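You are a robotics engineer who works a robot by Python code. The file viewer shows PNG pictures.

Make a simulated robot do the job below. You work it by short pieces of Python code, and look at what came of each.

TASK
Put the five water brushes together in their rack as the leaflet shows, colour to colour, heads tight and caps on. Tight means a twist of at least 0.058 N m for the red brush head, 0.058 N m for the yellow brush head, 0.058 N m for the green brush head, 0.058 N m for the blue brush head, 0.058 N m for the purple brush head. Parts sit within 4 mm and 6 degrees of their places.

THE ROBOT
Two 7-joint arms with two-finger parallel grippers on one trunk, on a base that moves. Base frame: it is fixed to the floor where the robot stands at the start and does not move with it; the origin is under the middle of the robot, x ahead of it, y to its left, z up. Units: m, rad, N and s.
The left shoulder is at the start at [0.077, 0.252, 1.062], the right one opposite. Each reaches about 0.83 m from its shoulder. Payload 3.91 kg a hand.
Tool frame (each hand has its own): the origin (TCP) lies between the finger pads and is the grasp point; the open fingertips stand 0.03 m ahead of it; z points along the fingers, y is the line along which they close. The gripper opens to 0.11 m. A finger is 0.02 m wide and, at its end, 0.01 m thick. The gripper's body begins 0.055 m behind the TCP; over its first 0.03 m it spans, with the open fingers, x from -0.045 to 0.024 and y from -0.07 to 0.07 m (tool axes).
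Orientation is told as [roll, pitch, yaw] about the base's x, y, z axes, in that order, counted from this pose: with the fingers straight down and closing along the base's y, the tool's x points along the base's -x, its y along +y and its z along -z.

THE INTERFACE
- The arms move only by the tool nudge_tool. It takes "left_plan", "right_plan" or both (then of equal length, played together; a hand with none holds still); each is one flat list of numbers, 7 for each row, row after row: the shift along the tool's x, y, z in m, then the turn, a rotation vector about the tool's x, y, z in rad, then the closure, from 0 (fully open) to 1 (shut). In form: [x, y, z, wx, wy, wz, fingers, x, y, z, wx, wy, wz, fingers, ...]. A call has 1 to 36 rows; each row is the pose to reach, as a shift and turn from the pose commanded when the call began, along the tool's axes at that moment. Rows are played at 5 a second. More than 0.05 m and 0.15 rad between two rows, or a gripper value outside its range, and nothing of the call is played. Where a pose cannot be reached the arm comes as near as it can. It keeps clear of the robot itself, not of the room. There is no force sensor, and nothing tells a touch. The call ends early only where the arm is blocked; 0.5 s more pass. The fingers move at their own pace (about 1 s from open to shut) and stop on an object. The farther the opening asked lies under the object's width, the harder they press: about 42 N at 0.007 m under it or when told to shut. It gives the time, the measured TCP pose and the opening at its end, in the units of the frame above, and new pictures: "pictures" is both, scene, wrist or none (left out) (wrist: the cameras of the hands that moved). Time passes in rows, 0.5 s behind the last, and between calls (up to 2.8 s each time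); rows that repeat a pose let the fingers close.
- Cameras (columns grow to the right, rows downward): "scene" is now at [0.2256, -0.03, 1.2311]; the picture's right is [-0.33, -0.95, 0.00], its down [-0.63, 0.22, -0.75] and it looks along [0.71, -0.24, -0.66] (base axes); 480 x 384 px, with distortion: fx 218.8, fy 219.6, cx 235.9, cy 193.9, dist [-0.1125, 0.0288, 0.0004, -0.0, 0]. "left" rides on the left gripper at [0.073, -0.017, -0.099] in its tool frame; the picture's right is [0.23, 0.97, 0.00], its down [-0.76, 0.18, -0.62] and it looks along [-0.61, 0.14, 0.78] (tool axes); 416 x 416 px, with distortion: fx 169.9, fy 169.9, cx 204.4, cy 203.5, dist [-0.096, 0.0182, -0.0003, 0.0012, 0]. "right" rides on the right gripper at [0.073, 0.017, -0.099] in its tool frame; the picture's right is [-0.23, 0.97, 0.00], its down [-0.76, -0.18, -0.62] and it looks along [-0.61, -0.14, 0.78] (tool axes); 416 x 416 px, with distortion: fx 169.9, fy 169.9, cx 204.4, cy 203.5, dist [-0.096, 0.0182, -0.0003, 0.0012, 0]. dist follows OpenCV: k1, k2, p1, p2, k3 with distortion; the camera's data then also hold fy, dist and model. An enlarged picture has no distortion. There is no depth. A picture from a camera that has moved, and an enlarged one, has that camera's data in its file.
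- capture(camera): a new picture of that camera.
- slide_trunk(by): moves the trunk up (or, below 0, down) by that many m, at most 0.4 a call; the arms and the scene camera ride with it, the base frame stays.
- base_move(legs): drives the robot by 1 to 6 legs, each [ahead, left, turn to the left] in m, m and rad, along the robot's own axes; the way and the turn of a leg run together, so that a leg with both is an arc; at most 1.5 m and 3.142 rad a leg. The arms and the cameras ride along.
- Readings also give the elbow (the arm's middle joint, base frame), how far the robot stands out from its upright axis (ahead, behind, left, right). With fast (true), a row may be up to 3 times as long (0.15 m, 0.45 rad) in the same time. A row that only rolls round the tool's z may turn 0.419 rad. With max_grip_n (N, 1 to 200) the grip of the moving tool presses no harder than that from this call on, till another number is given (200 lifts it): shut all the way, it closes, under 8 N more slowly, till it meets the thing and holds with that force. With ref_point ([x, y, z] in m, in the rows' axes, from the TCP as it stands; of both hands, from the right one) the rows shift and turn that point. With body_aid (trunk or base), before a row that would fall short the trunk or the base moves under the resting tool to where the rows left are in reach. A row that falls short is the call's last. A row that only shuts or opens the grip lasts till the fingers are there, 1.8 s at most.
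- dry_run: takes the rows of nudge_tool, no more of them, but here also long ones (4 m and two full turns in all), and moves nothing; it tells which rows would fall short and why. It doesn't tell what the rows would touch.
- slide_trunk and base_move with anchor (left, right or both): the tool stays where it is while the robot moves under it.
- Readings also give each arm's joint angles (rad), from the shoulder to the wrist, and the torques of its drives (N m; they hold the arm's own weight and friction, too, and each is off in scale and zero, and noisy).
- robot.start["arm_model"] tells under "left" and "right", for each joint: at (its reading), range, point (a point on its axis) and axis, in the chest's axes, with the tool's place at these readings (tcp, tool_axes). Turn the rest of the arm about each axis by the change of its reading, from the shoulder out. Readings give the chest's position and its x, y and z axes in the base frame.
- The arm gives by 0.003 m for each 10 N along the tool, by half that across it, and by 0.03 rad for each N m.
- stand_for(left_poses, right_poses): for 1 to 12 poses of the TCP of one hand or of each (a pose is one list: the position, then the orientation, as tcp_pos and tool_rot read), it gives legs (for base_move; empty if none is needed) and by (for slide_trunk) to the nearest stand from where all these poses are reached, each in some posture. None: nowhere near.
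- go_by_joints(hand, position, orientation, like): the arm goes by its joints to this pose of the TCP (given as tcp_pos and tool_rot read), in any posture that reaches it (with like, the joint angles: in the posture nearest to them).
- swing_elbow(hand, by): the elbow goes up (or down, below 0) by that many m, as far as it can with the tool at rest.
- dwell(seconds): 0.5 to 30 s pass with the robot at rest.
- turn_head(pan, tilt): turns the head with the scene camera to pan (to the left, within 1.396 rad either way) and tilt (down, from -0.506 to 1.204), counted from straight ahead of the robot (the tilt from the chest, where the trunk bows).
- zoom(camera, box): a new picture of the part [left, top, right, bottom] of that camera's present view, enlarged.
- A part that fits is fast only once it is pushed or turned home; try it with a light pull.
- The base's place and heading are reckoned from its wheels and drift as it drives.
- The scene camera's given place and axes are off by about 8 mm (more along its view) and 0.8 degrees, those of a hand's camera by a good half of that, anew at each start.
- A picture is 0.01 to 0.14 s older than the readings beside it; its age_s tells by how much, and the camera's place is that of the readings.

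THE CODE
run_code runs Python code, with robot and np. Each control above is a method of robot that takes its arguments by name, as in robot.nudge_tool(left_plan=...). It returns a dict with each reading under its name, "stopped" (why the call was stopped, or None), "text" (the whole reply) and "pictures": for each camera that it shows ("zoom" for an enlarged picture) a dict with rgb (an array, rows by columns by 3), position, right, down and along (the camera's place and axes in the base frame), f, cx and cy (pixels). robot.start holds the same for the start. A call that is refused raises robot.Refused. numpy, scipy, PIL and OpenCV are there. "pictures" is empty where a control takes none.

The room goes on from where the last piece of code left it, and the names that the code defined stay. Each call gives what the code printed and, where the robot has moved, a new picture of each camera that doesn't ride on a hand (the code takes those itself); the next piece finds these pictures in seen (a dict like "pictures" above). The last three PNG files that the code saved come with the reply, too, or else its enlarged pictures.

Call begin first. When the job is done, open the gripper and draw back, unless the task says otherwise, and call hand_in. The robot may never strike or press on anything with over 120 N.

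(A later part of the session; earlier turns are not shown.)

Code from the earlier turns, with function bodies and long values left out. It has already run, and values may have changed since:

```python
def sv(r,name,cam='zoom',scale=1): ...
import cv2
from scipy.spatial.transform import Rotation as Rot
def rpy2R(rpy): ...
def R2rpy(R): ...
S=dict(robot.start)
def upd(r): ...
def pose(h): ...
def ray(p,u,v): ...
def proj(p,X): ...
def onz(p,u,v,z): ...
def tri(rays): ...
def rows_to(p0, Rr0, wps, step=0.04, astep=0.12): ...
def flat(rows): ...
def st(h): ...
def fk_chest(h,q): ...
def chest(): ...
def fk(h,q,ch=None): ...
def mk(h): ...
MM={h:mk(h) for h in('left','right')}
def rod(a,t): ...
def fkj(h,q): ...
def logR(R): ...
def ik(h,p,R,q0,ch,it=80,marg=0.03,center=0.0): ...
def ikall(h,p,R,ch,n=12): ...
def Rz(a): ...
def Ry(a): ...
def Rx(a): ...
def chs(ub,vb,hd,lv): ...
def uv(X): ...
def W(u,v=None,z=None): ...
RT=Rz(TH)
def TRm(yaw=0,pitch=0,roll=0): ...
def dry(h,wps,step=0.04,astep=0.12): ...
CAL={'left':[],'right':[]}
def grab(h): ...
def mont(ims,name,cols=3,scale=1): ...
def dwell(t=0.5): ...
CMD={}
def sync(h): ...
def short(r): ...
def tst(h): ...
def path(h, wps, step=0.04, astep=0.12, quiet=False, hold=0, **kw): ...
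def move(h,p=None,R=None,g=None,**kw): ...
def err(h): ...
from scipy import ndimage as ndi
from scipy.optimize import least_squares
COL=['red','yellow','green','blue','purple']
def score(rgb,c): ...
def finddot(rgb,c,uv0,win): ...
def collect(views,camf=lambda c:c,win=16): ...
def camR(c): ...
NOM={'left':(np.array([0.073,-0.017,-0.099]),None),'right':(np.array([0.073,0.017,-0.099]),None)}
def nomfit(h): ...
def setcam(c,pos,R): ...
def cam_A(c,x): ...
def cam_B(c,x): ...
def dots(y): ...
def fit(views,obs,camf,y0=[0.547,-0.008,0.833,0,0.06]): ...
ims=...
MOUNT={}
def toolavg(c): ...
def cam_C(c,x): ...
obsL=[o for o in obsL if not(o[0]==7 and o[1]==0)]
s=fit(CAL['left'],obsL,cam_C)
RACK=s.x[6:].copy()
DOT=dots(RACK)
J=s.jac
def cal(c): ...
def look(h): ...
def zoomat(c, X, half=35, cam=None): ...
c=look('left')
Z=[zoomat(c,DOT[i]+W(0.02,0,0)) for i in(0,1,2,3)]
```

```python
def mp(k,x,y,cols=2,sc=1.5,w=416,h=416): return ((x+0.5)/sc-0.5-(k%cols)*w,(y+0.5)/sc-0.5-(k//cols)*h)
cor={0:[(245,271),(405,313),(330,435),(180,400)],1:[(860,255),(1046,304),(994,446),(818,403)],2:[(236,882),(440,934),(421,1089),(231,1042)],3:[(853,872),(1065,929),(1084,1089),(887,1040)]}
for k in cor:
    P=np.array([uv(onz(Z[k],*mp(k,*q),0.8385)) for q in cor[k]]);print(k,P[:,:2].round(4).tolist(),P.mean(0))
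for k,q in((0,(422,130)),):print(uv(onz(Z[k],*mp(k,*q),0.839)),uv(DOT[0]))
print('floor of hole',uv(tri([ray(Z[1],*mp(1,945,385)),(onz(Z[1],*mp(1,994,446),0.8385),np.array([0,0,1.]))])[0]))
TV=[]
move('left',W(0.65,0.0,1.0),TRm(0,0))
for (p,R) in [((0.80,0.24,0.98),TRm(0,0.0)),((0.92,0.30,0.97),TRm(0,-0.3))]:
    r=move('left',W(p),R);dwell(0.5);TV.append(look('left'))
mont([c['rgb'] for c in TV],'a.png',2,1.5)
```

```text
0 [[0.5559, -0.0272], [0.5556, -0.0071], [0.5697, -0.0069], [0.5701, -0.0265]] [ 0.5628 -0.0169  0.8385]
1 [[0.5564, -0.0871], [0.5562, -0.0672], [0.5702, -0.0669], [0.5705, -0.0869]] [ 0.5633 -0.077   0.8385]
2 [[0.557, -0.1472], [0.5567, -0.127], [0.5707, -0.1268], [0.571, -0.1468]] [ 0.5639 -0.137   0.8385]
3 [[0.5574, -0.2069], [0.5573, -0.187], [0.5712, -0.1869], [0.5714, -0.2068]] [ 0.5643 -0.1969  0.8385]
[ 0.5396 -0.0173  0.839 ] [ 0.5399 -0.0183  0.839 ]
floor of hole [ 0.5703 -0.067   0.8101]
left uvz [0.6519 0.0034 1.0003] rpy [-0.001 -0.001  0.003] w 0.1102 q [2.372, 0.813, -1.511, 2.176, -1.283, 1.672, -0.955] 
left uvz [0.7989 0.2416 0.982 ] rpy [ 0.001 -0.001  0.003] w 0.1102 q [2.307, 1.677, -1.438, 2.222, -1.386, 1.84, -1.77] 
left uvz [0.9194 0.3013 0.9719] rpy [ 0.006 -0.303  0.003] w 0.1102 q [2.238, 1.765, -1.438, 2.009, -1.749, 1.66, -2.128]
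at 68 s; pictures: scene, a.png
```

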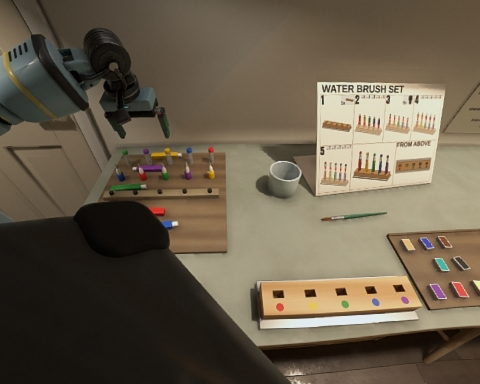

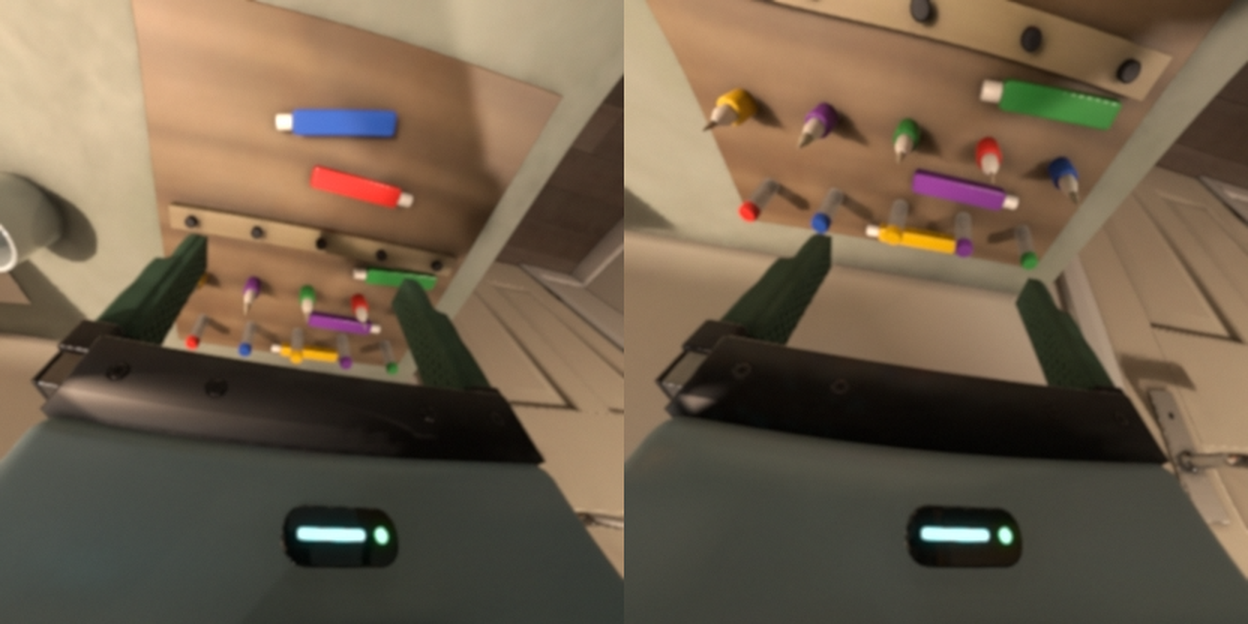

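```python
print(uv(onz(TV[0],345/1.5,124/1.5,0.81)),uv(onz(TV[0],358/1.5,187/1.5,0.81)))
Xb=onz(TV[0],338/1.5,124/1.5,0.81)
BV=[]
for (p,R) in [((0.80,0.26,0.90),TRm(0,0.0)),((0.745,0.27,0.89),TRm(0,-0.2)),((0.74,0.27,0.90),TRm(1.57,0.0)),((0.74,0.26,0.90),TRm(2.9,0.0))]:
    r=move('left',W(p),R);dwell(0.5);c=look('left');BV.append(zoomat(c,Xb,62))
mont([c['rgb'] for c in BV],'a.png',2,1.5)
```

```text
[0.7274 0.26   0.81  ] [0.776  0.2893 0.81  ]
left uvz [0.7987 0.2639 0.9036] rpy [-0.001 -0.005  0.006] w 0.1102 q [2.129, 1.792, -1.524, 2.279, -1.539, 1.614, -1.848] 
!! ['left hand out of reach, approached as far as the arm can: row 2 (row 2: joint 4 at its end (1 is at the shoulder); short by 0.017 m and 0.052 rad)']
left uvz [0.7599 0.2692 0.8938] rpy [-0.002 -0.145  0.005] w 0.1102 q [2.101, 1.892, -1.529, 2.512, -1.688, 1.56, -1.717] 
left uvz [0.7405 0.2698 0.9012] rpy [ 0.002 -0.006  1.573] w 0.1102 q [2.136, 1.881, -1.518, 2.48, -1.52, 1.621, -0.168] 
left uvz [0.7411 0.2604 0.9015] rpy [-0.001 -0.002  2.9  ] w 0.1102 q [2.143, 1.845, -1.538, 2.478, -1.527, 1.613, 1.192]
at 78 s; pictures: scene, a.png
```

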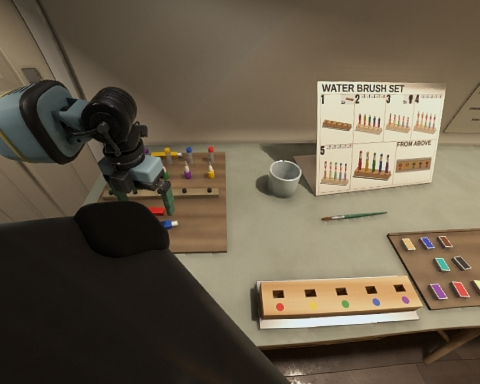

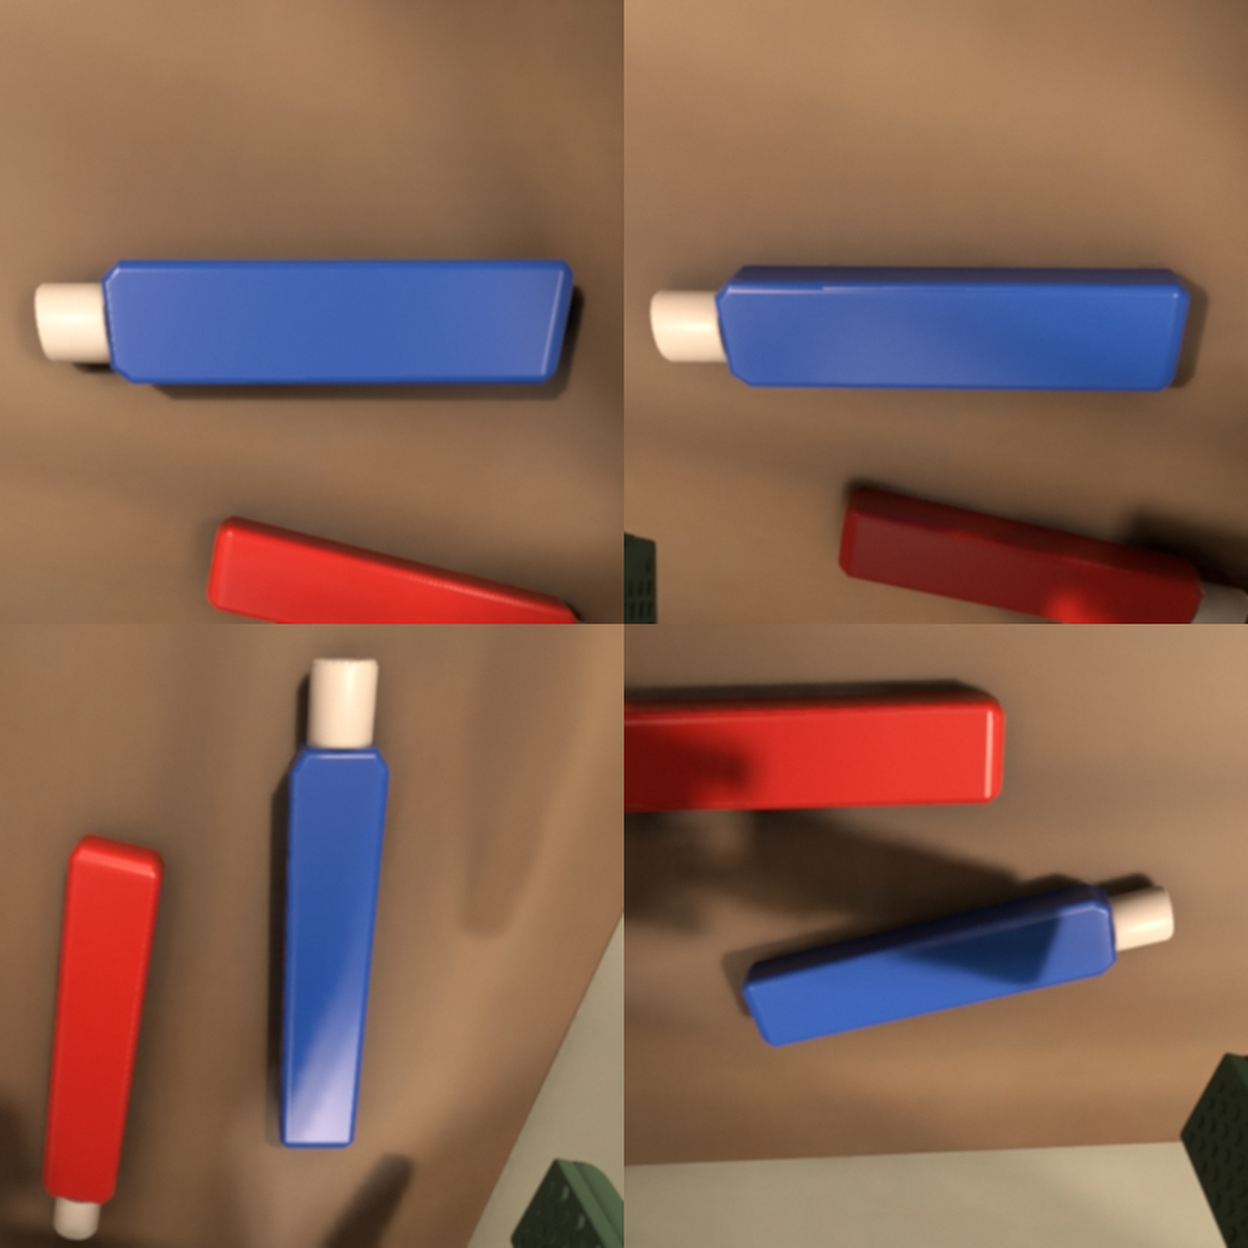

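```python
def chroma(rgb,c):
    f=cv2.GaussianBlur(rgb.astype(np.float32),(0,0),0.8);s=f.sum(2)+12;r,g,b=f[...,0]/s,f[...,1]/s,f[...,2]/s
    if c=='red': return (r-g-0.33)/0.2
    if c=='green': return (g-r-0.10)/0.2
    if c=='blue': return (b-r-0.06)/0.2
    if c=='purple': return (np.minimum(b-g,r-g+0.05)-0.05)/0.15
    if c=='yellow': return (np.minimum(g-b-0.245,(r-g)*2))/0.12
def blob(z,c,X=None,minA=30):
    sc=chroma(z['rgb'],c);big=cv2.resize(sc,None,fx=3,fy=3,interpolation=cv2.INTER_LINEAR)
    m=ndi.binary_opening(big>0,iterations=3);lab,n=ndi.label(m)
    if n==0: return None
    A=ndi.sum(m,lab,range(1,n+1))
    if X is None: k=1+A.argmax()
    else:
        q=proj(z,X)*3+1;best=None
        for j in range(1,n+1):
            if A[j-1]<minA*9: continue
            yy,xx=np.nonzero(lab==j);d=np.hypot(xx-q[0],yy-q[1]).min()
            if best is None or d<best[0]: best=(d,j)
        if best is None: return None
        k=best[1]
    cs,_=cv2.findContours((lab==k).astype(np.uint8),cv2.RETR_EXTERNAL,cv2.CHAIN_APPROX_NONE)
    return (max(cs,key=len)[:,0].astype(float)+0.5)/3-0.5
ANG=np.linspace(0,2*np.pi,72,endpoint=False);DIRS=np.stack([np.cos(ANG),np.sin(ANG)],1)
def pin(z,X):
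    c=(np.atleast_2d(X)-z['position'])@np.array([z['right'],z['down'],z['along']]).T
    return np.stack([c[:,0]/c[:,2]*z['f']+z['cx'],c[:,1]/c[:,2]*z['f']+z['cy']],1)
def sup(P,D=DIRS): return (P@D.T).max(0)
sph=np.array([[x,y,z] for x in(-1,-.5,0,.5,1) for y in(-1,-.5,0,.5,1) for z in(-1,-.5,0,.5,1) if max(abs(x),abs(y),abs(z))==1]);sph=sph/np.linalg.norm(sph,axis=1)[:,None]
def barrel_pts(L,Wd,T,r=0.0015,ch=0.0025):
    # local: z along the axis from the bottom, x wide, y thick
    C=[[sx*(Wd/2-r),sy*(T/2-r),zz] for sx in(-1,1) for sy in(-1,1) for zz in(r,L-ch-r*0.4)]
    P=(np.array(C)[:,None]+r*sph[None]).reshape(-1,3)
    top=[[sx*(Wd/2-ch),sy*(T/2-ch*0.5),L] for sx in(-1,1) for sy in(-1,1)]
    return np.vstack([P,top])
def lying(u,v,z,a):  # bottom centre and frame; a = heading of the axis (to the neck) in the table frame
    ax=W(np.cos(a),np.sin(a),0);y=np.array([0,0,1.]);return W(u,v,z),np.array([np.cross(y,ax),y,ax]).T
def draw(z,Pl,cont=None):
    im=np.ascontiguousarray(z['rgb']).copy()
    if cont is not None:
        for q in cont[::6]: im[int(np.clip(round(q[1]),0,im.shape[0]-1)),int(np.clip(round(q[0]),0,im.shape[1]-1))]=(255,255,0)
    for P in Pl:
        hh=cv2.convexHull((pin(z,P)*16).astype(np.int32));cv2.polylines(im,[hh],True,(0,255,255),1,cv2.LINE_AA,4)
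    return im
conts=[blob(z,'blue') for z in BV]
def res(x):
    o,R=lying(*x[:4]);P=barrel_pts(*x[4:8])@R.T+o
    return np.concatenate([sup(pin(z,P))-sup(c) for z,c in zip(BV,conts)])
s=least_squares(res,[0.72,0.29,0.805,-1.35,0.08,0.019,0.013,0.0015],x_scale=[1,1,1,20,1,1,1,1],loss='soft_l1');print(s.x,np.sqrt((s.fun**2).mean()))
o,R=lying(*s.x[:4]);P=barrel_pts(*s.x[4:8])@R.T+o
mont([draw(z,[P],c) for z,c in zip(BV,conts)],'a.png',2,1.3)
zt=s.x[2]
print('neck end',uv(onz(BV[0],*mp(0,38,322),zt)),uv(onz(BV[2],*mp(2,345,660),zt)),'neck sides',uv(onz(BV[0],*mp(0,70,284),zt)),uv(onz(BV[0],*mp(0,76,360),zt)))
print('shoulder',uv(o+R[:,2]*s.x[4]))
```

```text
[ 0.7155  0.2995  0.8165 -1.3368  0.0877  0.0183  0.0111  0.0025] 1.8129822951311083
neck end [0.7389 0.201  0.8165] [0.7383 0.2002 0.8165] neck sides [0.7316 0.2068 0.8165] [0.7433 0.2086 0.8165]
shoulder [0.7358 0.2141 0.8165]
at 78 s; pictures: a.png
```

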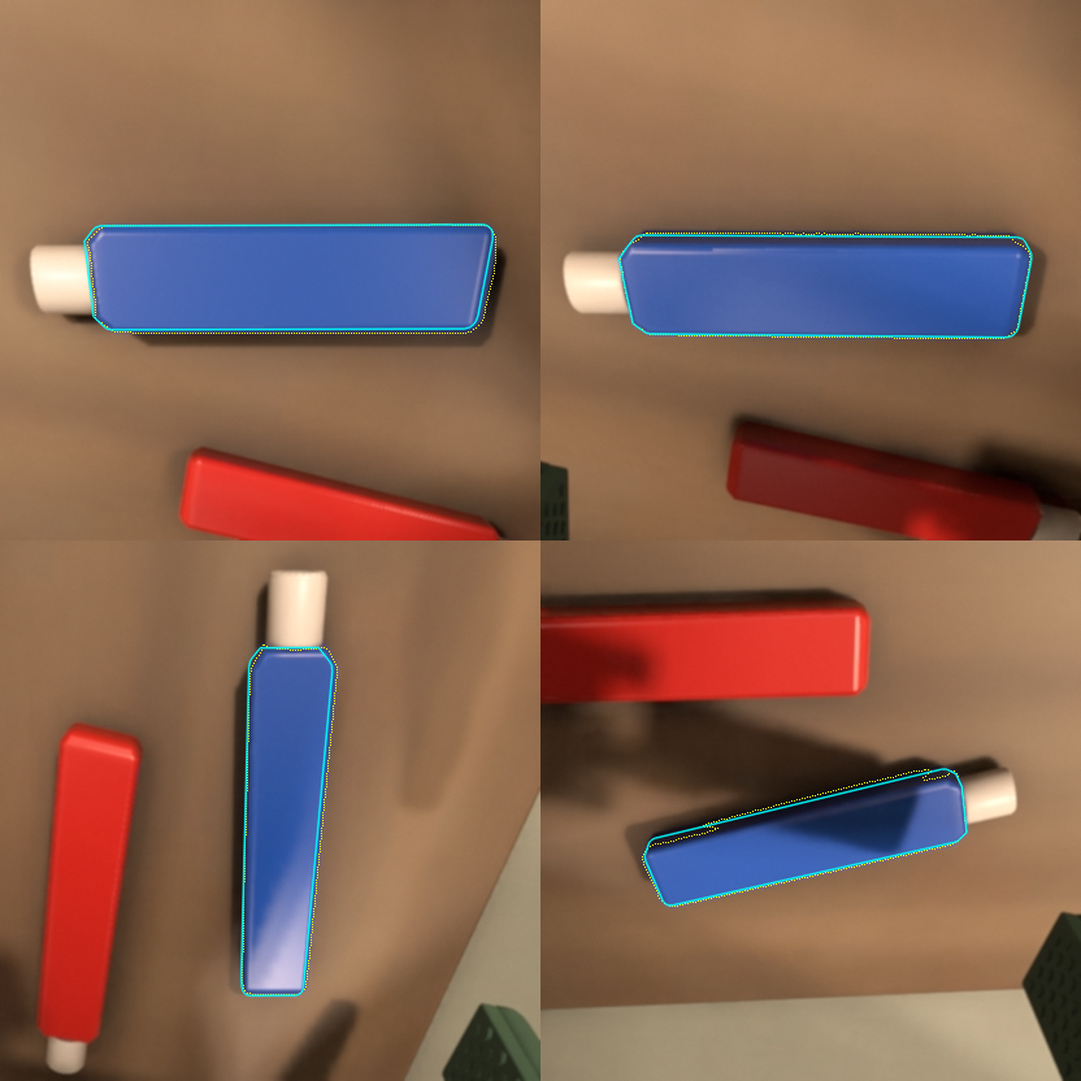

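```python
move('left',W(0.76,0.27,0.97),TRm(1.57,0),quiet=True)
SV=[]
def survey(p,R,pts,half=70):
    r=move('left',W(p),R);dwell(0.5);c=look('left');c['zs']=[zoomat(c,W(x),half) for x in pts];SV.append(c);return c
pts=[(0.93,0.19,0.83),(0.93,0.35,0.83)]
survey((0.90,0.27,0.97),TRm(0,-0.45),pts)
survey((1.02,0.20,0.96),TRm(0,0),pts)
survey((1.02,0.35,0.96),TRm(0,0),pts)
survey((0.95,0.25,0.96),TRm(1.57,0),pts)
survey((0.92,0.28,0.96),TRm(3.0,0),pts)
mont([c['rgb'][:270] for c in SV],'a.png',3)
```

```text
left uvz [0.8987 0.27   0.9718] rpy [ 0.007 -0.449 -0.011] w 0.1102 q [2.103, 1.765, -1.318, 2.187, -1.854, 1.604, -1.962] 
left uvz [1.0215 0.2014 0.9578] rpy [ 0.001  0.005 -0.   ] w 0.1102 q [2.14, 1.222, -1.372, 1.23, -1.635, 1.785, -2.34] 
left uvz [1.0184 0.3514 0.962 ] rpy [ 0.001  0.003 -0.   ] w 0.1102 q [2.112, 1.508, -1.328, 1.267, -1.642, 1.799, -2.594] 
left uvz [0.9502 0.2502 0.961 ] rpy [-0.002 -0.006  1.567] w 0.1102 q [2.016, 1.485, -1.241, 1.641, -1.567, 1.803, -0.621] 
left uvz [0.9192 0.2814 0.9611] rpy [-0.004  0.     2.999] w 0.1102 q [1.929, 1.621, -1.169, 1.782, -1.518, 1.778, 0.827]
at 95 s; pictures: scene, a.png
```

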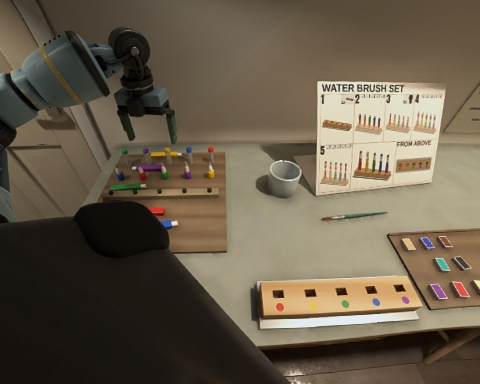

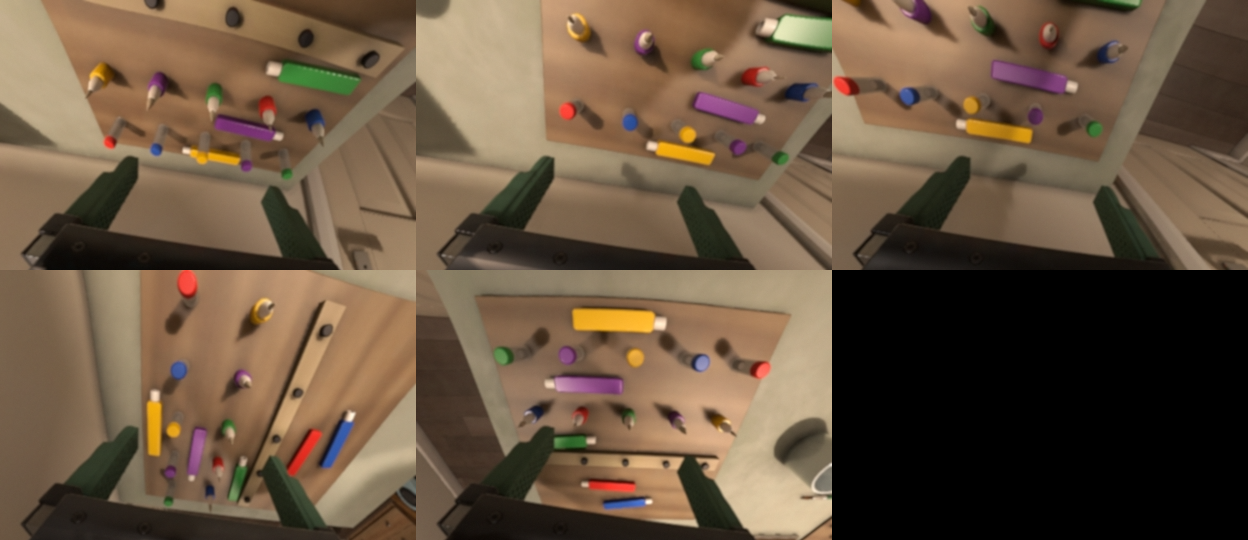

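```python
def T_(lst): 
    X,e=tri([ray(SV[k],x-416*(k%3),y-270*(k//3)) for k,x,y in lst]);return uv(X).round(4),np.round(np.array(e)*1000,1)
print('capR',T_([(0,110,142),(1,567,111),(2,846,86),(3,187,283),(4,761,370)]))
print('capB',T_([(0,156,149),(1,630,121),(2,908,97),(3,178,370),(4,701,363)]))
print('capY',T_([(0,203,158),(1,688,134),(2,971,105),(3,173,429),(4,635,357)]))
print('capP',T_([(0,246,165),(1,738,148),(2,1035,116),(3,170,472),(4,567,355)]))
print('capG',T_([(0,287,174),(1,781,158),(2,1094,129),(3,168,501),(4,503,355)]))
print('trayBR',T_([(1,546,140),(2,864,123),(4,790,314)]))
print('trayBL',T_([(1,759,179),(2,1100,161),(4,477,295),(3,145,495)]))
print('barY',T_([(1,685,153),(2,1000,131),(3,154,428),(4,613,320)]))
print('barP',T_([(1,725,107),(2,1029,77),(3,197,450),(4,590,385)]))
print('plugs',T_([(0,233,17),(3,276,439),(4,625,462)]),T_([(3,326,330),(4,706,465)]),T_([(0,370,59),(3,247,499)]))
mont([SV[0]['zs'][0]['rgb'],SV[0]['zs'][1]['rgb'],SV[1]['zs'][0]['rgb'],SV[2]['zs'][1]['rgb'],SV[3]['zs'][0]['rgb'],SV[4]['zs'][1]['rgb']],'a.png',3)
```

```text
capR (array([0.9913, 0.1357, 0.8554]), array([0.7, 0.7, 0.2, 0.3, 1.2]))
capB (array([0.9883, 0.2037, 0.8559]), array([1.4, 1.2, 1.7, 1. , 0.9]))
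capY (array([0.9856, 0.2722, 0.8561]), array([1.5, 1. , 0.7, 1.3, 0.7]))
capP (array([0.983 , 0.3408, 0.8555]), array([1.6, 1.6, 0.4, 1. , 0.8]))
capG (array([0.9803, 0.4091, 0.8552]), array([0.1, 1. , 0.3, 0.9, 0.9]))
trayBR (array([1.0473, 0.0967, 0.8087]), array([1. , 0.4, 1.4]))
trayBL (array([1.0325, 0.4542, 0.8078]), array([1.2, 2.7, 4.3, 2.5]))
barY (array([1.0193, 0.2982, 0.8137]), array([1.6, 1.1, 1.8, 1.6]))
barP (array([0.9477, 0.3244, 0.8106]), array([1.4, 1.7, 1.9, 1.8]))
plugs (array([0.8357, 0.2668, 0.8258]), array([0.5, 0.7, 0.8])) (array([0.8452, 0.1312, 0.8311]), array([0.1, 0.1])) (array([0.8298, 0.4023, 0.8251]), array([0.1, 0.1]))
at 95 s; pictures: a.png
```

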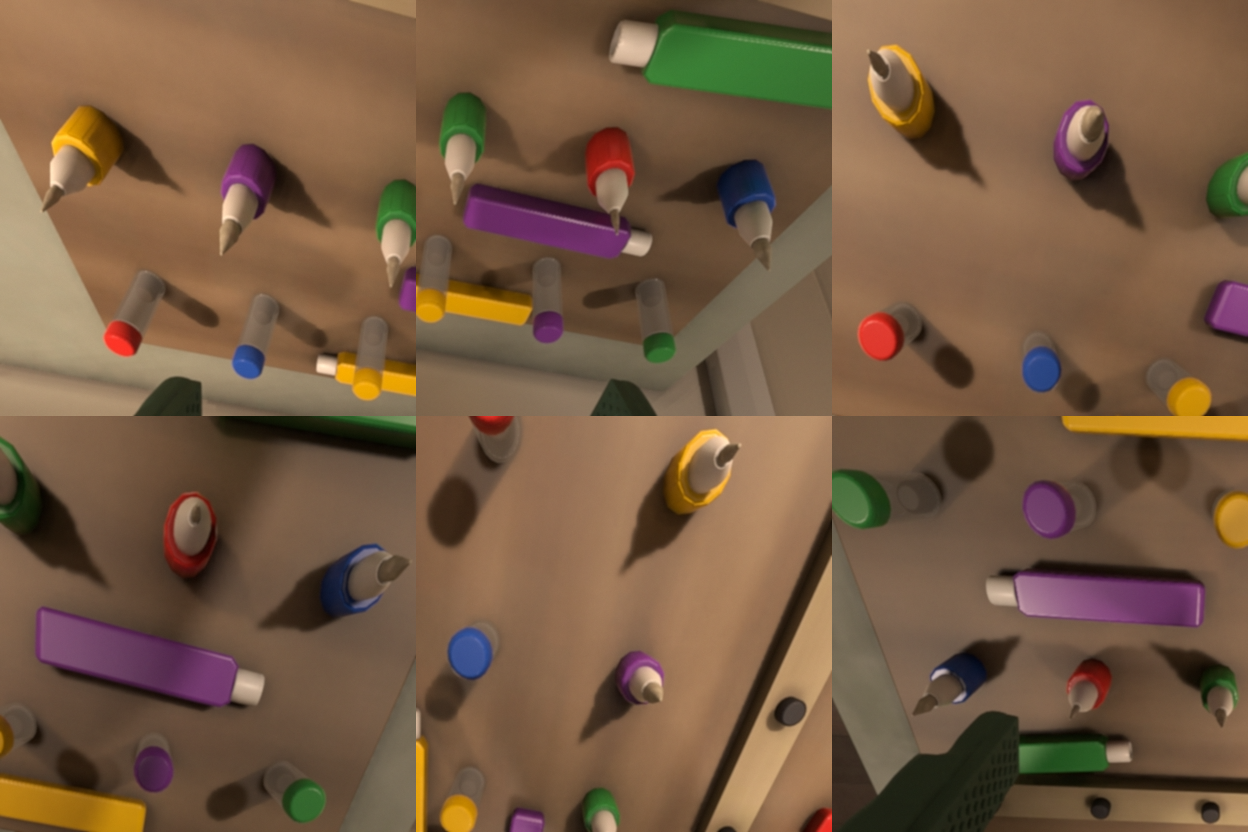

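```python
def track(h,wps,q=None,p0=None,ch=None,verbose=True):
    q=np.array(S[h+'_joint angles'] if q is None else q);ch=ch or chest();p,R=p0 or CMD[h];rg=MM[h][3]
    for (p1,R1) in wps:
        rv=logR(R.T@R1);n=max(1,int(max(np.linalg.norm(p1-p)/0.04,np.linalg.norm(rv)/0.15)));worst=0;mm=9
        for i in range(1,n+1):
            q,e,pts=ik(h,p+(p1-p)*i/n,R@cv2.Rodrigues(rv*i/n)[0],q,ch,it=30,marg=0.0);worst=max(worst,e);mm=min(mm,np.minimum(q-rg[:,0],rg[:,1]-q).min())
        p,R=p1,R1
        if verbose: print(uv(p).round(3),'err %.4f marg %.2f'%(worst,mm),q.round(2),'elbow',uv(pts[3]).round(2),'wrist',uv(pts[5]).round(2))
    return q
print('red direct')
track('left',[(W(0.776,0.33,0.95),TRm(1.57,0)),(W(0.776,0.33,0.90),TRm(1.57,0.785)),(W(0.776,0.33,0.84),TRm(1.57,0.785)),(W(0.776,0.33,0.95),TRm(1.57,0.785)),(W(0.66,0.0,1.0),TRm(np.pi,-0.785)),(W(0.58,-0.017,0.94),TRm(np.pi,-0.785)),(W(0.58,-0.017,0.90),TRm(np.pi,-0.785)),(W(0.58,-0.257,0.90),TRm(np.pi,-0.785))])
print('stage')
track('left',[(W(0.68,-0.05,0.95),TRm(1.57,0)),(W(0.68,-0.05,0.835),TRm(1.57,0)),(W(0.68,-0.02,0.835),TRm(1.57,0.785)),(W(0.68,-0.02,0.95),TRm(1.57,0.785)),(W(0.58,-0.14,0.97),TRm(np.pi,-0.785))])
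sc=seen['scene']
for n,q in dict(brushL=(321,220),brushR=(386,213),mugfront=(284,198),mugL=(270,188),trayFR=(226,251),rackBL=(252,282)).items(): print(n,uv(onz(sc,*q,0.803)))
```

```text
red direct
[0.776 0.33  0.95 ] err 0.0000 marg 0.19 [ 1.98  2.03 -1.25  2.33 -1.39  1.67 -0.46] elbow [0.61 0.59 1.1 ] wrist [0.78 0.33 1.14]
[0.776 0.33  0.9  ] err 0.0000 marg 0.19 [ 2.3   2.37 -1.76  2.18 -1.03  1.17 -1.09] elbow [0.51 0.62 1.03] wrist [0.78 0.46 1.03]
[0.776 0.33  0.84 ] err 0.0001 marg 0.20 [ 2.33  2.37 -1.97  2.13 -1.11  1.06 -1.2 ] elbow [0.51 0.61 1.02] wrist [0.78 0.46 0.97]
[0.776 0.33  0.95 ] err 0.0001 marg 0.19 [ 2.28  2.36 -1.59  2.19 -0.96  1.26 -1.01] elbow [0.51 0.62 1.04] wrist [0.78 0.46 1.08]
[0.66 0.   1.  ] err 0.0001 marg 0.11 [ 1.92  0.9  -1.13  1.85 -0.84  1.68  1.89] elbow [0.81 0.29 1.04] wrist [ 0.79 -0.    1.13]
[ 0.58  -0.017  0.94 ] err 0.0000 marg 0.45 [ 1.82  0.82 -1.21  2.04 -0.98  1.45  2.  ] elbow [0.8  0.27 1.01] wrist [ 0.71 -0.02  1.07]
[ 0.58  -0.017  0.9  ] err 0.0000 marg 0.48 [ 1.75  0.83 -1.26  2.03 -1.05  1.41  1.95] elbow [0.8  0.28 1.  ] wrist [ 0.71 -0.02  1.03]
[ 0.58  -0.257  0.9  ] err 0.0001 marg 0.42 [ 1.92  0.09 -1.31  0.96 -1.09  1.58  1.67] elbow [0.71 0.05 1.02] wrist [ 0.71 -0.26  1.03]
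stage
[ 0.68 -0.05  0.95] err 0.0000 marg 0.16 [ 2.01  0.68 -1.24  1.99 -1.54  1.85  0.53] elbow [0.8  0.22 1.06] wrist [ 0.68 -0.05  1.14]
[ 0.68  -0.05   0.835] err 0.0001 marg 0.25 [ 1.81  0.71 -1.36  2.   -1.78  1.67  0.49] elbow [0.8  0.23 1.  ] wrist [ 0.68 -0.05  1.02]
[ 0.68  -0.02   0.835] err 0.0001 marg 0.11 [ 1.45  1.19 -1.25  2.4  -2.35  0.83  0.56] elbow [0.78 0.41 0.99] wrist [0.68 0.11 0.97]
[ 0.68 -0.02  0.95] err 0.0001 marg 0.04 [ 1.72  1.21 -1.11  2.47 -1.96  1.04  0.54] elbow [0.79 0.4  1.03] wrist [0.68 0.11 1.08]
[ 0.58 -0.14  0.97] err 0.0000 marg 0.08 [ 1.88  0.44 -1.16  1.6  -1.04  1.59  2.  ] elbow [0.77 0.15 1.02] wrist [ 0.71 -0.14  1.1 ]
brushL [ 0.759  -0.1482  0.803 ]
brushR [ 0.7794 -0.3374  0.803 ]
mugfront [ 0.8358 -0.0644  0.803 ]
mugL [ 0.8752 -0.0299  0.803 ]
trayFR [0.6736 0.0906 0.803 ]
rackBL [0.6023 0.0358 0.803 ]
at 95 s; pictures: none, as the robot has not moved
```

```python
BP=barrel_pts(0.088,0.019,0.013,0.002)
def gw(w): return float(np.clip(1-w/0.11,0,1))
def fit_lying(views,c,x0,z=0.8155,freez=False,name='a.png'):
    o,R=lying(x0[0],x0[1],z,x0[2]);conts=[blob(v,c,o+R[:,2]*0.044) for v in views]
    def res(x):
        o,R=lying(x[0],x[1],x[3] if freez else z,x[2]);P=BP@R.T+o
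        return np.concatenate([sup(pin(v,P))-sup(cc) for v,cc in zip(views,conts)])
    s=least_squares(res,list(x0)+[z],x_scale=[1,1,20,1],loss='soft_l1')
    x=s.x;o,R=lying(x[0],x[1],x[3] if freez else z,x[2]);P=BP@R.T+o
    print(c,'bottom u,v,heading,z',x,'rms',np.sqrt((s.fun**2).mean()).round(2))
    if name: mont([draw(v,[P],cc) for v,cc in zip(views,conts)],name,len(views) if len(views)<4 else 2)
    return o,R,x
V=[]
Xr=W(0.776,0.285,0.8155)
for p,R in(((0.80,0.33,0.92),TRm(1.57,0)),((0.79,0.335,0.89),TRm(1.57,0.4))):
    move('left',W(p),R,g=gw(0.034));dwell(0.5);c=look('left');V.append(zoomat(c,Xr,62))
o,R,x=fit_lying(V,'red',[0.776,0.24,1.57],freez=True)
o,R,x=fit_lying(V,'red',[0.776,0.24,1.57])
print(uv(S['left_elbow']))
```

```text
left uvz [0.8001 0.331  0.9205] rpy [-0.002 -0.005  1.564] w 0.0343 q [1.958, 2.0, -1.335, 2.26, -1.468, 1.599, -0.508] 
left uvz [0.7898 0.3349 0.8914] rpy [-0.002  0.401  1.568] w 0.0343 q [2.131, 2.211, -1.632, 2.222, -1.321, 1.257, -0.812] 
red bottom u,v,heading,z [0.773  0.2413 1.5728 0.8132] rms 1.74
red bottom u,v,heading,z [0.7736 0.2414 1.5726 0.8155] rms 2.07
[0.5575 0.6115 1.0758]
at 100 s; pictures: scene, a.png
```

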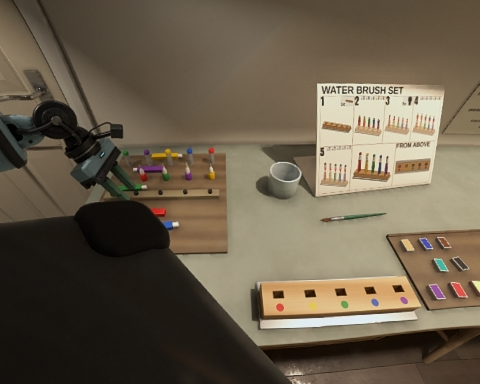

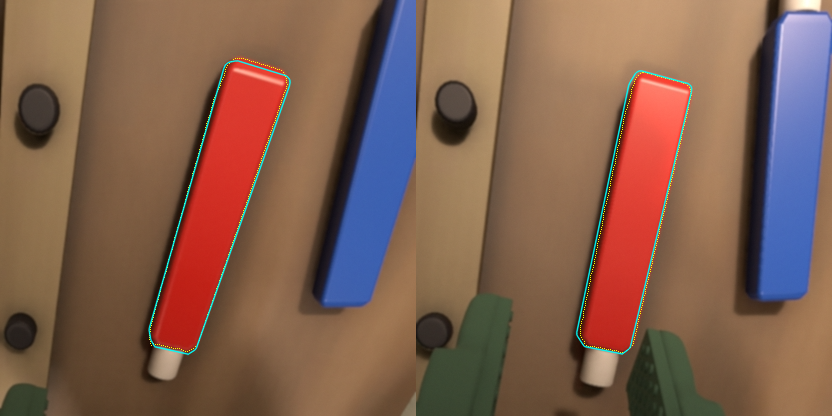

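```python
def finger_pts(c,w,sgn): 
    return np.array([[x,sgn*y,z] for x in(-.01,.01) for y in(w/2,) for z in(0.0,0.03)])@c['tR'].T+c['tp']
def grip45(x,zt,s=0.076):
    return W(x[0]+np.cos(x[2])*s,x[1]+np.sin(x[2])*s,zt+0.0015+0.0283),TRm(x[2],np.pi/4)
xr=np.array([0.7734,0.2414,1.573]);ZT=0.808
pg,Rg=grip45(xr,ZT)
path('left',[(pg+[0,0,0.05],Rg),(pg+[0,0,0.018],Rg)],step=0.02);dwell(0.5);print(err('left'))
c=look('left');z=zoomat(c,c['tp']+c['tR']@[0,0,0.025],36);z2=zoomat(c,Xr,70)
w=S['left_grip_width']
o,R,x=fit_lying([z2],'red',xr,z=0.8148,name=None)
mont([draw(z,[finger_pts(c,w,1),finger_pts(c,w,-1)]),draw(z2,[BP@R.T+o])],'a.png',2,1.5)
```

```text
left uvz [0.7747 0.3184 0.8556] rpy [0.001 0.784 1.568] w 0.0343 q [2.304, 2.349, -1.927, 2.169, -1.1, 1.045, -1.15] 
(array([ 1.4,  1. , -0.1]), array([ 1.4,  0.7, -5.7]))
red bottom u,v,heading,z [0.7748 0.2421 1.5871 0.8148] rms 2.07
at 102 s; pictures: scene, a.png
```

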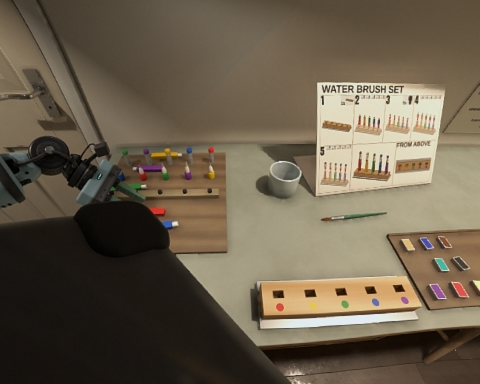

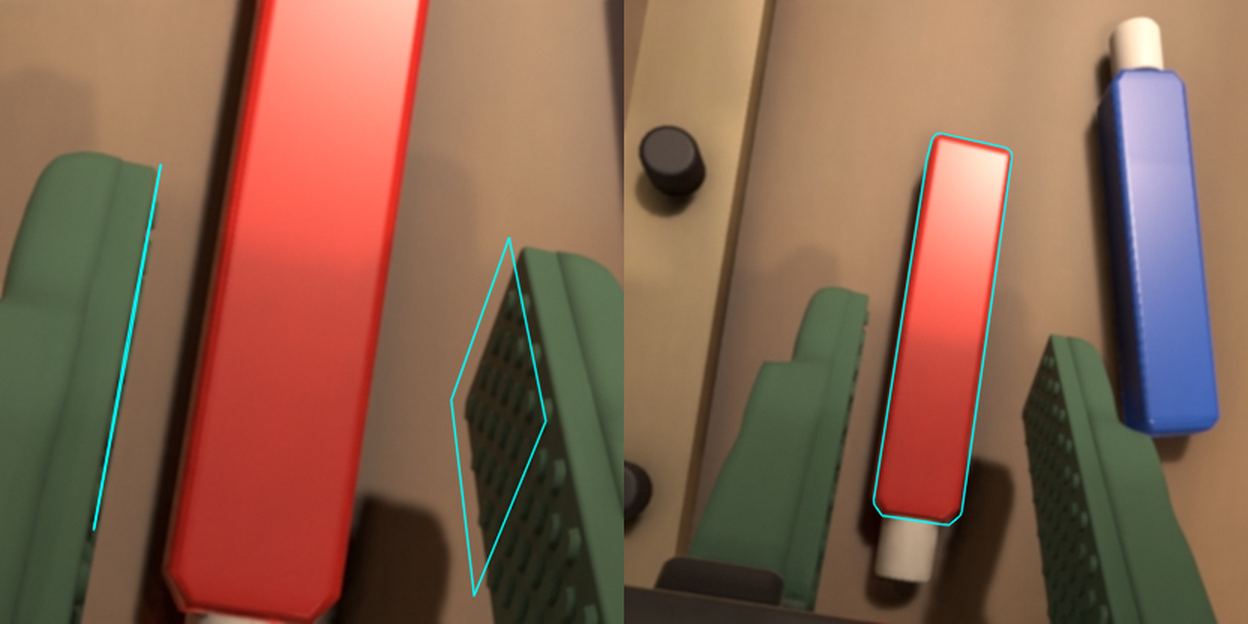

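```python
def grip(h,g,n=None,hold=1):
    kw={} if n is None else {'max_grip_n':n}
    r=path(h,[(None,None,g)],hold=hold,quiet=True,**kw);print('width',S[h+'_grip_width']);return r
move('left',pg,Rg,step=0.008);print(err('left'))
grip('left',1.0,22);print(err('left'))
c=look('left');z=zoomat(c,Xr,70);o,R,x=fit_lying([z],'red',xr,z=0.8148,name=None)
INH=(c['tR'].T@(o-c['tp']),c['tR'].T@R);print(INH)
move('left',pg+[0,0,0.05],Rg,step=0.02)
c2=look('left');z2=zoomat(c2,c2['tp']+c2['tR']@(INH[0]+INH[1][:,2]*0.044),70)
def inh_pts(c,I,P=None): return ((BP if P is None else P)@I[1].T+I[0])@c['tR'].T+c['tp']
mont([draw(z,[BP@R.T+o]),draw(z2,[inh_pts(c2,INH)])],'a.png',2,1.5)
```

```text
left uvz [0.7741 0.3173 0.8379] rpy [0.002 0.786 1.569] w 0.0343 q [2.347, 2.347, -2.026, 2.142, -1.147, 1.021, -1.178] 
(array([ 0.9, -0.1,  0.1]), array([-0.6,  1.4, -5.4]))
width 0.0178
(array([-0. ,  0.4, -0.4]), array([ 2.4, -0.7, -3.3]))
red bottom u,v,heading,z [0.7725 0.2413 1.5782 0.8148] rms 4.54
(array([0.0381, 0.0011, 0.0703]), array([[ 0.0073,  0.7062, -0.7079],
       [ 1.    , -0.0005,  0.0098],
       [ 0.0066, -0.708 , -0.7062]]))
left uvz [0.7737 0.3185 0.8904] rpy [0.004 0.781 1.571] w 0.0178 q [2.313, 2.358, -1.848, 2.196, -1.093, 1.112, -1.082]
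at 106 s; pictures: scene, a.png
```

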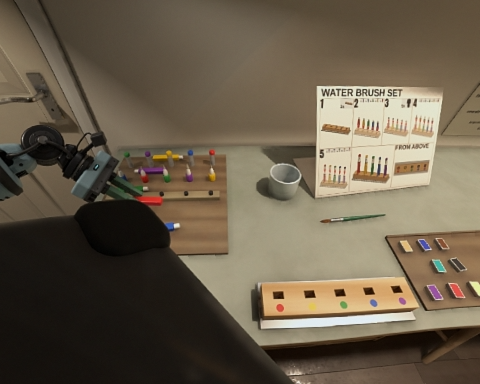

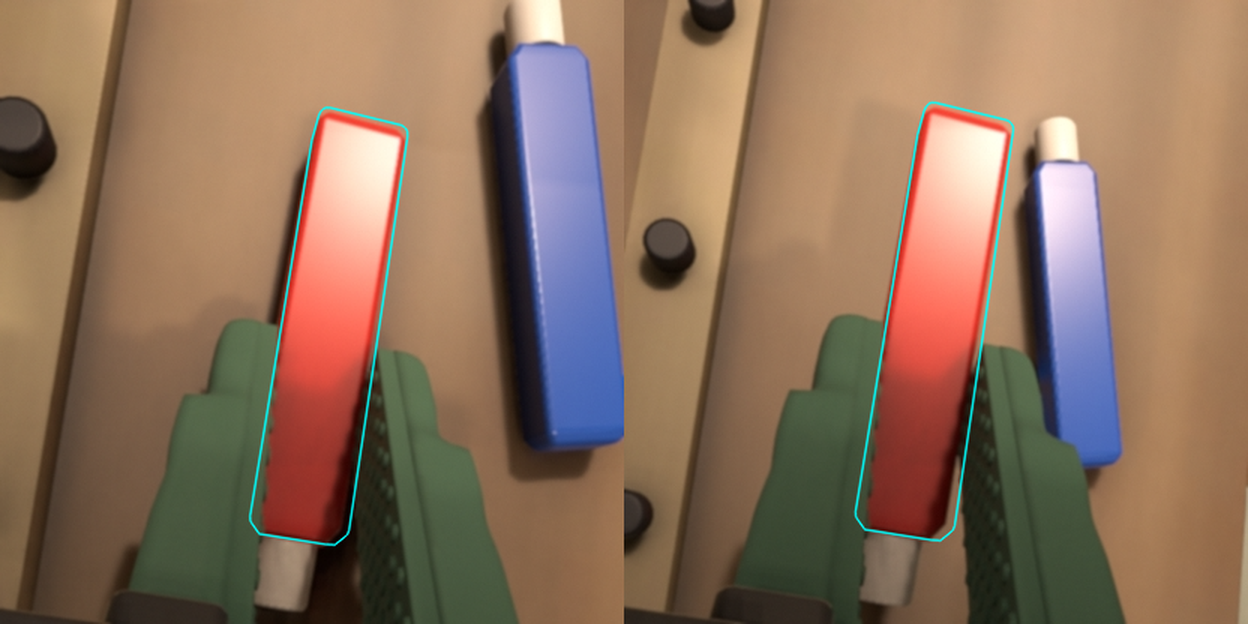

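```python
def viewpose(T,az=0.7,el=0.3,d=0.23,off=0.15,h='right'):
    # camera on top; the target lies 'off' rad from the tool's z towards -x
    dirn=np.array([np.cos(el)*np.cos(az),np.cos(el)*np.sin(az),-np.sin(el)])
    C=np.array(T)-d*dirn;e=el-off
    z=np.array([np.cos(e)*np.cos(az),np.cos(e)*np.sin(az),-np.sin(e)]);x=np.array([np.sin(e)*np.cos(az),np.sin(e)*np.sin(az),np.cos(e)])
    R=np.array([x,np.cross(z,x),z]).T
    return W(C-R@np.array([0.073,0.017,-0.099])),RT@R
sync('right');tst('right')
for v in(-0.017,-0.137,-0.257):
  for az,el in((0.7,0.35),(0.7,0.6),(0.5,0.35)):
    p,R=viewpose((0.563,v,0.88),az,el);o=ikall('right',p,R,chest(),n=6)
    print(v,az,el,uv(p).round(3),[(round(a[0],2),a[1].round(2).tolist(),uv(a[2]).round(2).tolist()) for a in o[:2]])
```

```text
right uvz [ 0.354  -0.3071  1.0888] rpy [-0.001 -0.005 -0.804] w 0.1099 q [2.532, 0.946, -1.473, 2.021, -1.141, 1.85, -1.99] 
-0.017 0.7 0.35 [ 0.45  -0.09   0.868] [(np.float64(0.17), [1.56, 0.97, -1.68, 2.34, -1.09, 0.06, -1.11], [0.05, -0.37, 0.97]), (np.float64(0.17), [1.27, 0.96, -1.37, 2.34, -1.48, 0.23, -0.78], [0.03, -0.35, 0.93])]
-0.017 0.7 0.6 [ 0.451 -0.089  0.901] [(np.float64(0.05), [1.41, 0.92, -1.26, 2.47, -1.94, 0.6, -0.1], [0.06, -0.36, 0.95]), (np.float64(0.05), [-0.71, 2.42, 0.76, 2.47, -0.74, -0.23, -1.04], [0.14, -0.39, 1.15])]
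-0.017 0.5 0.35 [ 0.438 -0.066  0.868] []
-0.137 0.7 0.35 [ 0.45  -0.21   0.868] [(np.float64(0.44), [0.97, 0.97, -0.8, 2.07, -0.97, 0.69, -1.26], [-0.0, -0.32, 0.91]), (np.float64(0.44), [0.64, 0.54, -0.23, 2.07, -1.4, 1.18, -1.01], [0.04, -0.22, 0.8])]
-0.137 0.7 0.6 [ 0.451 -0.209  0.901] [(np.float64(0.32), [1.49, 1.1, -1.22, 2.19, -1.16, 0.62, -0.85], [0.02, -0.37, 1.0]), (np.float64(0.32), [1.05, 0.92, -0.66, 2.19, 1.75, -0.92, 2.42], [0.02, -0.33, 0.91])]
-0.137 0.5 0.35 [ 0.438 -0.186  0.868] [(np.float64(0.24), [1.14, 1.14, -1.15, 2.27, -0.97, 0.22, -1.23], [-0.02, -0.34, 0.96]), (np.float64(0.24), [0.77, 1.01, -0.71, 2.28, 1.81, -0.43, 2.2], [-0.03, -0.3, 0.9])]
-0.257 0.7 0.35 [ 0.45  -0.33   0.868] [(np.float64(0.83), [1.29, 1.03, -1.03, 1.69, -0.56, 0.92, -1.59], [0.02, -0.35, 0.96]), (np.float64(0.77), [0.92, 0.74, -0.37, 1.69, 2.1, -1.2, 1.87], [0.04, -0.3, 0.86])]
-0.257 0.7 0.6 [ 0.451 -0.329  0.901] [(np.float64(0.7), [1.42, 1.06, -1.0, 1.81, -0.91, 0.95, -1.17], [0.02, -0.37, 0.98]), (np.float64(0.7), [1.49, 1.08, -1.09, 1.81, -0.86, 0.92, -1.21], [0.02, -0.37, 1.0])]
-0.257 0.5 0.35 [ 0.438 -0.306  0.868] [(np.float64(0.58), [0.65, 0.56, -0.06, 1.93, -1.37, 1.18, -1.04], [0.03, -0.23, 0.81]), (np.float64(0.58), [1.16, 1.15, -1.0, 1.93, -0.55, 0.58, -1.57], [-0.02, -0.34, 0.97])]
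at 106 s; pictures: none, as the robot has not moved
```

```python
def goj(h,p,R,like=None):
    kw={} if like is None else {'like':[float(x) for x in like]}
    r=upd(robot.go_by_joints(hand=h,position=[float(x) for x in p],orientation=[float(x) for x in R2rpy(R)],**kw))
    if r['stopped']: sync(h)
    else: CMD[h]=(np.array(p),R)
    tst(h);print(err(h));return r
grip('right',gw(0.004))
p,R=viewpose((0.563,-0.15,0.88),0.7,0.65,0.30)
r=goj('right',p,R,[1.49,1.1,-1.22,2.19,-1.16,0.62,-0.85]);print(r['text'][-600:])
dwell(0.5);CAL['right'].append(grab('right'));mont([CAL['right'][-1]['rgb']],'a.png',1,1.5)
```

```text
width 0.0033
right uvz [ 0.4078 -0.257   0.9503] rpy [ 0.004  1.072 -2.438] w 0.0033 q [1.588, 1.264, -1.115, 2.19, -0.946, 0.805, -0.923] 
(array([-1.3,  0.4,  0.3]), array([-0.7, -2.2,  0.1]))
[0.634, 0.4884, 1.0362]
right_tcp_pos: [0.3412, -0.3405, 0.9503]
right_tool_rot: [0.004, 1.072, -2.66]
right_grip_width: 0.0033
right_joint angles: [1.588, 1.264, -1.115, 2.19, -0.946, 0.805, -0.923]
right_joint torques: [9.77, 5.43, 7.34, 0.82, 0.56, -0.25, -0.06]
right_elbow: [-0.1069, -0.347, 1.0287]
trunk travel left (down, up): [-0.352, 0.162]
robot x, y, heading: [0.2734, 0.1076, -1.023]
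stands out: [0.472, 0.307, 0.645, 0.634]
chest position: [0.3017, 0.0597, 1.0942]
chest axes: [[0.4469, -0.7316, -0.5148], [0.8533, 0.5214, 0.0], [0.2685, -0.4393, 0.8573]]
head pan, tilt: [0.799, 0.798]
at 111 s; pictures: scene, a.png
```

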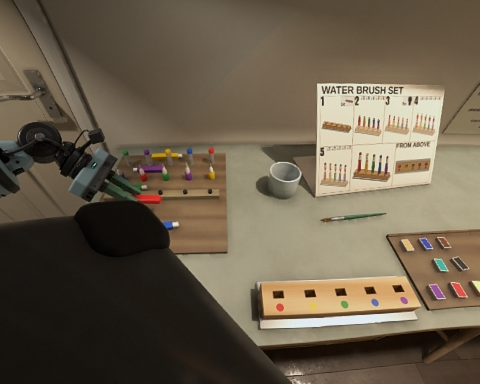

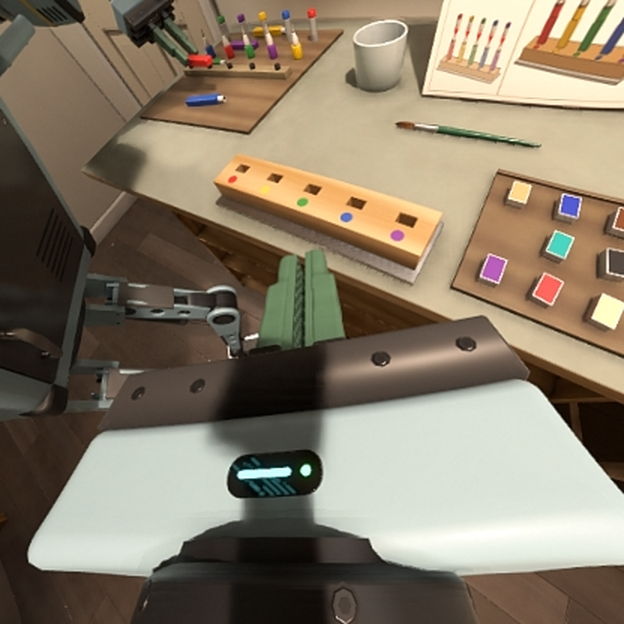

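```python
for v,zz,az,el,d in((-0.22,0.88,0.35,0.75,0.24),(-0.2,0.88,1.1,0.8,0.25),(-0.13,0.87,0.8,0.9,0.22),(-0.12,0.88,0.7,0.45,0.23),(-0.22,0.88,0.5,0.35,0.23),(-0.15,0.88,0.8,0.5,0.26)):
    p,R=viewpose((0.563,v,zz),az,el,d);move('right',p,R);dwell(0.5);CAL['right'].append(grab('right'))
NOM['right']=nomfit('right');MOUNT['right']=np.zeros(6)
obsR,ims=collect(CAL['right'],lambda c:cam_C(c,MOUNT['right']),12)
def fitboth():
    def res(x):
        D=dots(x[12:]);cl=[cam_C(c,x[:6]) for c in CAL['left']];cr=[cam_C(c,x[6:12]) for c in CAL['right']]
        return np.concatenate([proj(cl[k],D[i])-u for k,i,u in obsL]+[proj(cr[k],D[i])-u for k,i,u in obsR]+[x[:3]/0.004*0.5,x[3:6]/0.008*0.5,x[6:9]/0.004*0.5,x[9:12]/0.008*0.5])
    return least_squares(res,np.r_[MOUNT['left'],MOUNT['right'],RACK],loss='soft_l1',f_scale=0.5,x_scale=0.01)
s=fitboth();MOUNT['right']=s.x[6:12].copy()
obsR,ims=collect(CAL['right'],lambda c:cam_C(c,MOUNT['right']),12)
s=fitboth();print(s.x,len(obsR),np.sqrt((s.fun[:2*len(obsL)]**2).mean()),np.sqrt((s.fun[2*len(obsL):-12]**2).mean()))
mont(ims,'a.png',3)
```

```text
right uvz [ 0.4308 -0.2495  0.9267] rpy [ 0.002  0.971 -2.79 ] w 0.0033 q [1.662, 1.244, -1.25, 2.368, -1.674, 0.627, -0.091] 
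right uvz [ 0.4844 -0.3165  0.943 ] rpy [-0.002  0.92  -2.043] w 0.0033 q [1.791, 0.827, -1.166, 1.588, -0.934, 1.386, -1.211] 
right uvz [ 0.4702 -0.2008  0.9216] rpy [ 0.001  0.821 -2.335] w 0.0033 q [1.796, 0.941, -1.307, 2.166, -1.349, 0.935, -0.515] 
right uvz [ 0.4486 -0.1939  0.8789] rpy [ 0.01   1.273 -2.434] w 0.0033 q [1.311, 1.082, -1.143, 2.185, -0.998, 0.525, -1.112] 
right uvz [ 0.4375 -0.2708  0.8659] rpy [-0.005  1.368 -2.643] w 0.0033 q [1.059, 1.141, -0.908, 2.059, -0.71, 0.499, -1.429] 
right uvz [ 0.4404 -0.2534  0.901 ] rpy [ 0.006  1.217 -2.338] w 0.0033 q [1.381, 1.098, -1.038, 2.016, -0.836, 0.834, -1.218] 
[ 0.0006 -0.0031  0.0028 -0.0047 -0.0036 -0.0013  0.0019  0.0032 -0.005   0.0047 -0.0006  0.0093  0.5398 -0.0184  0.8393  0.0106  0.06  ] 28 0.2588552827047152 0.19666995051977174
at 121 s; pictures: scene, a.png
```

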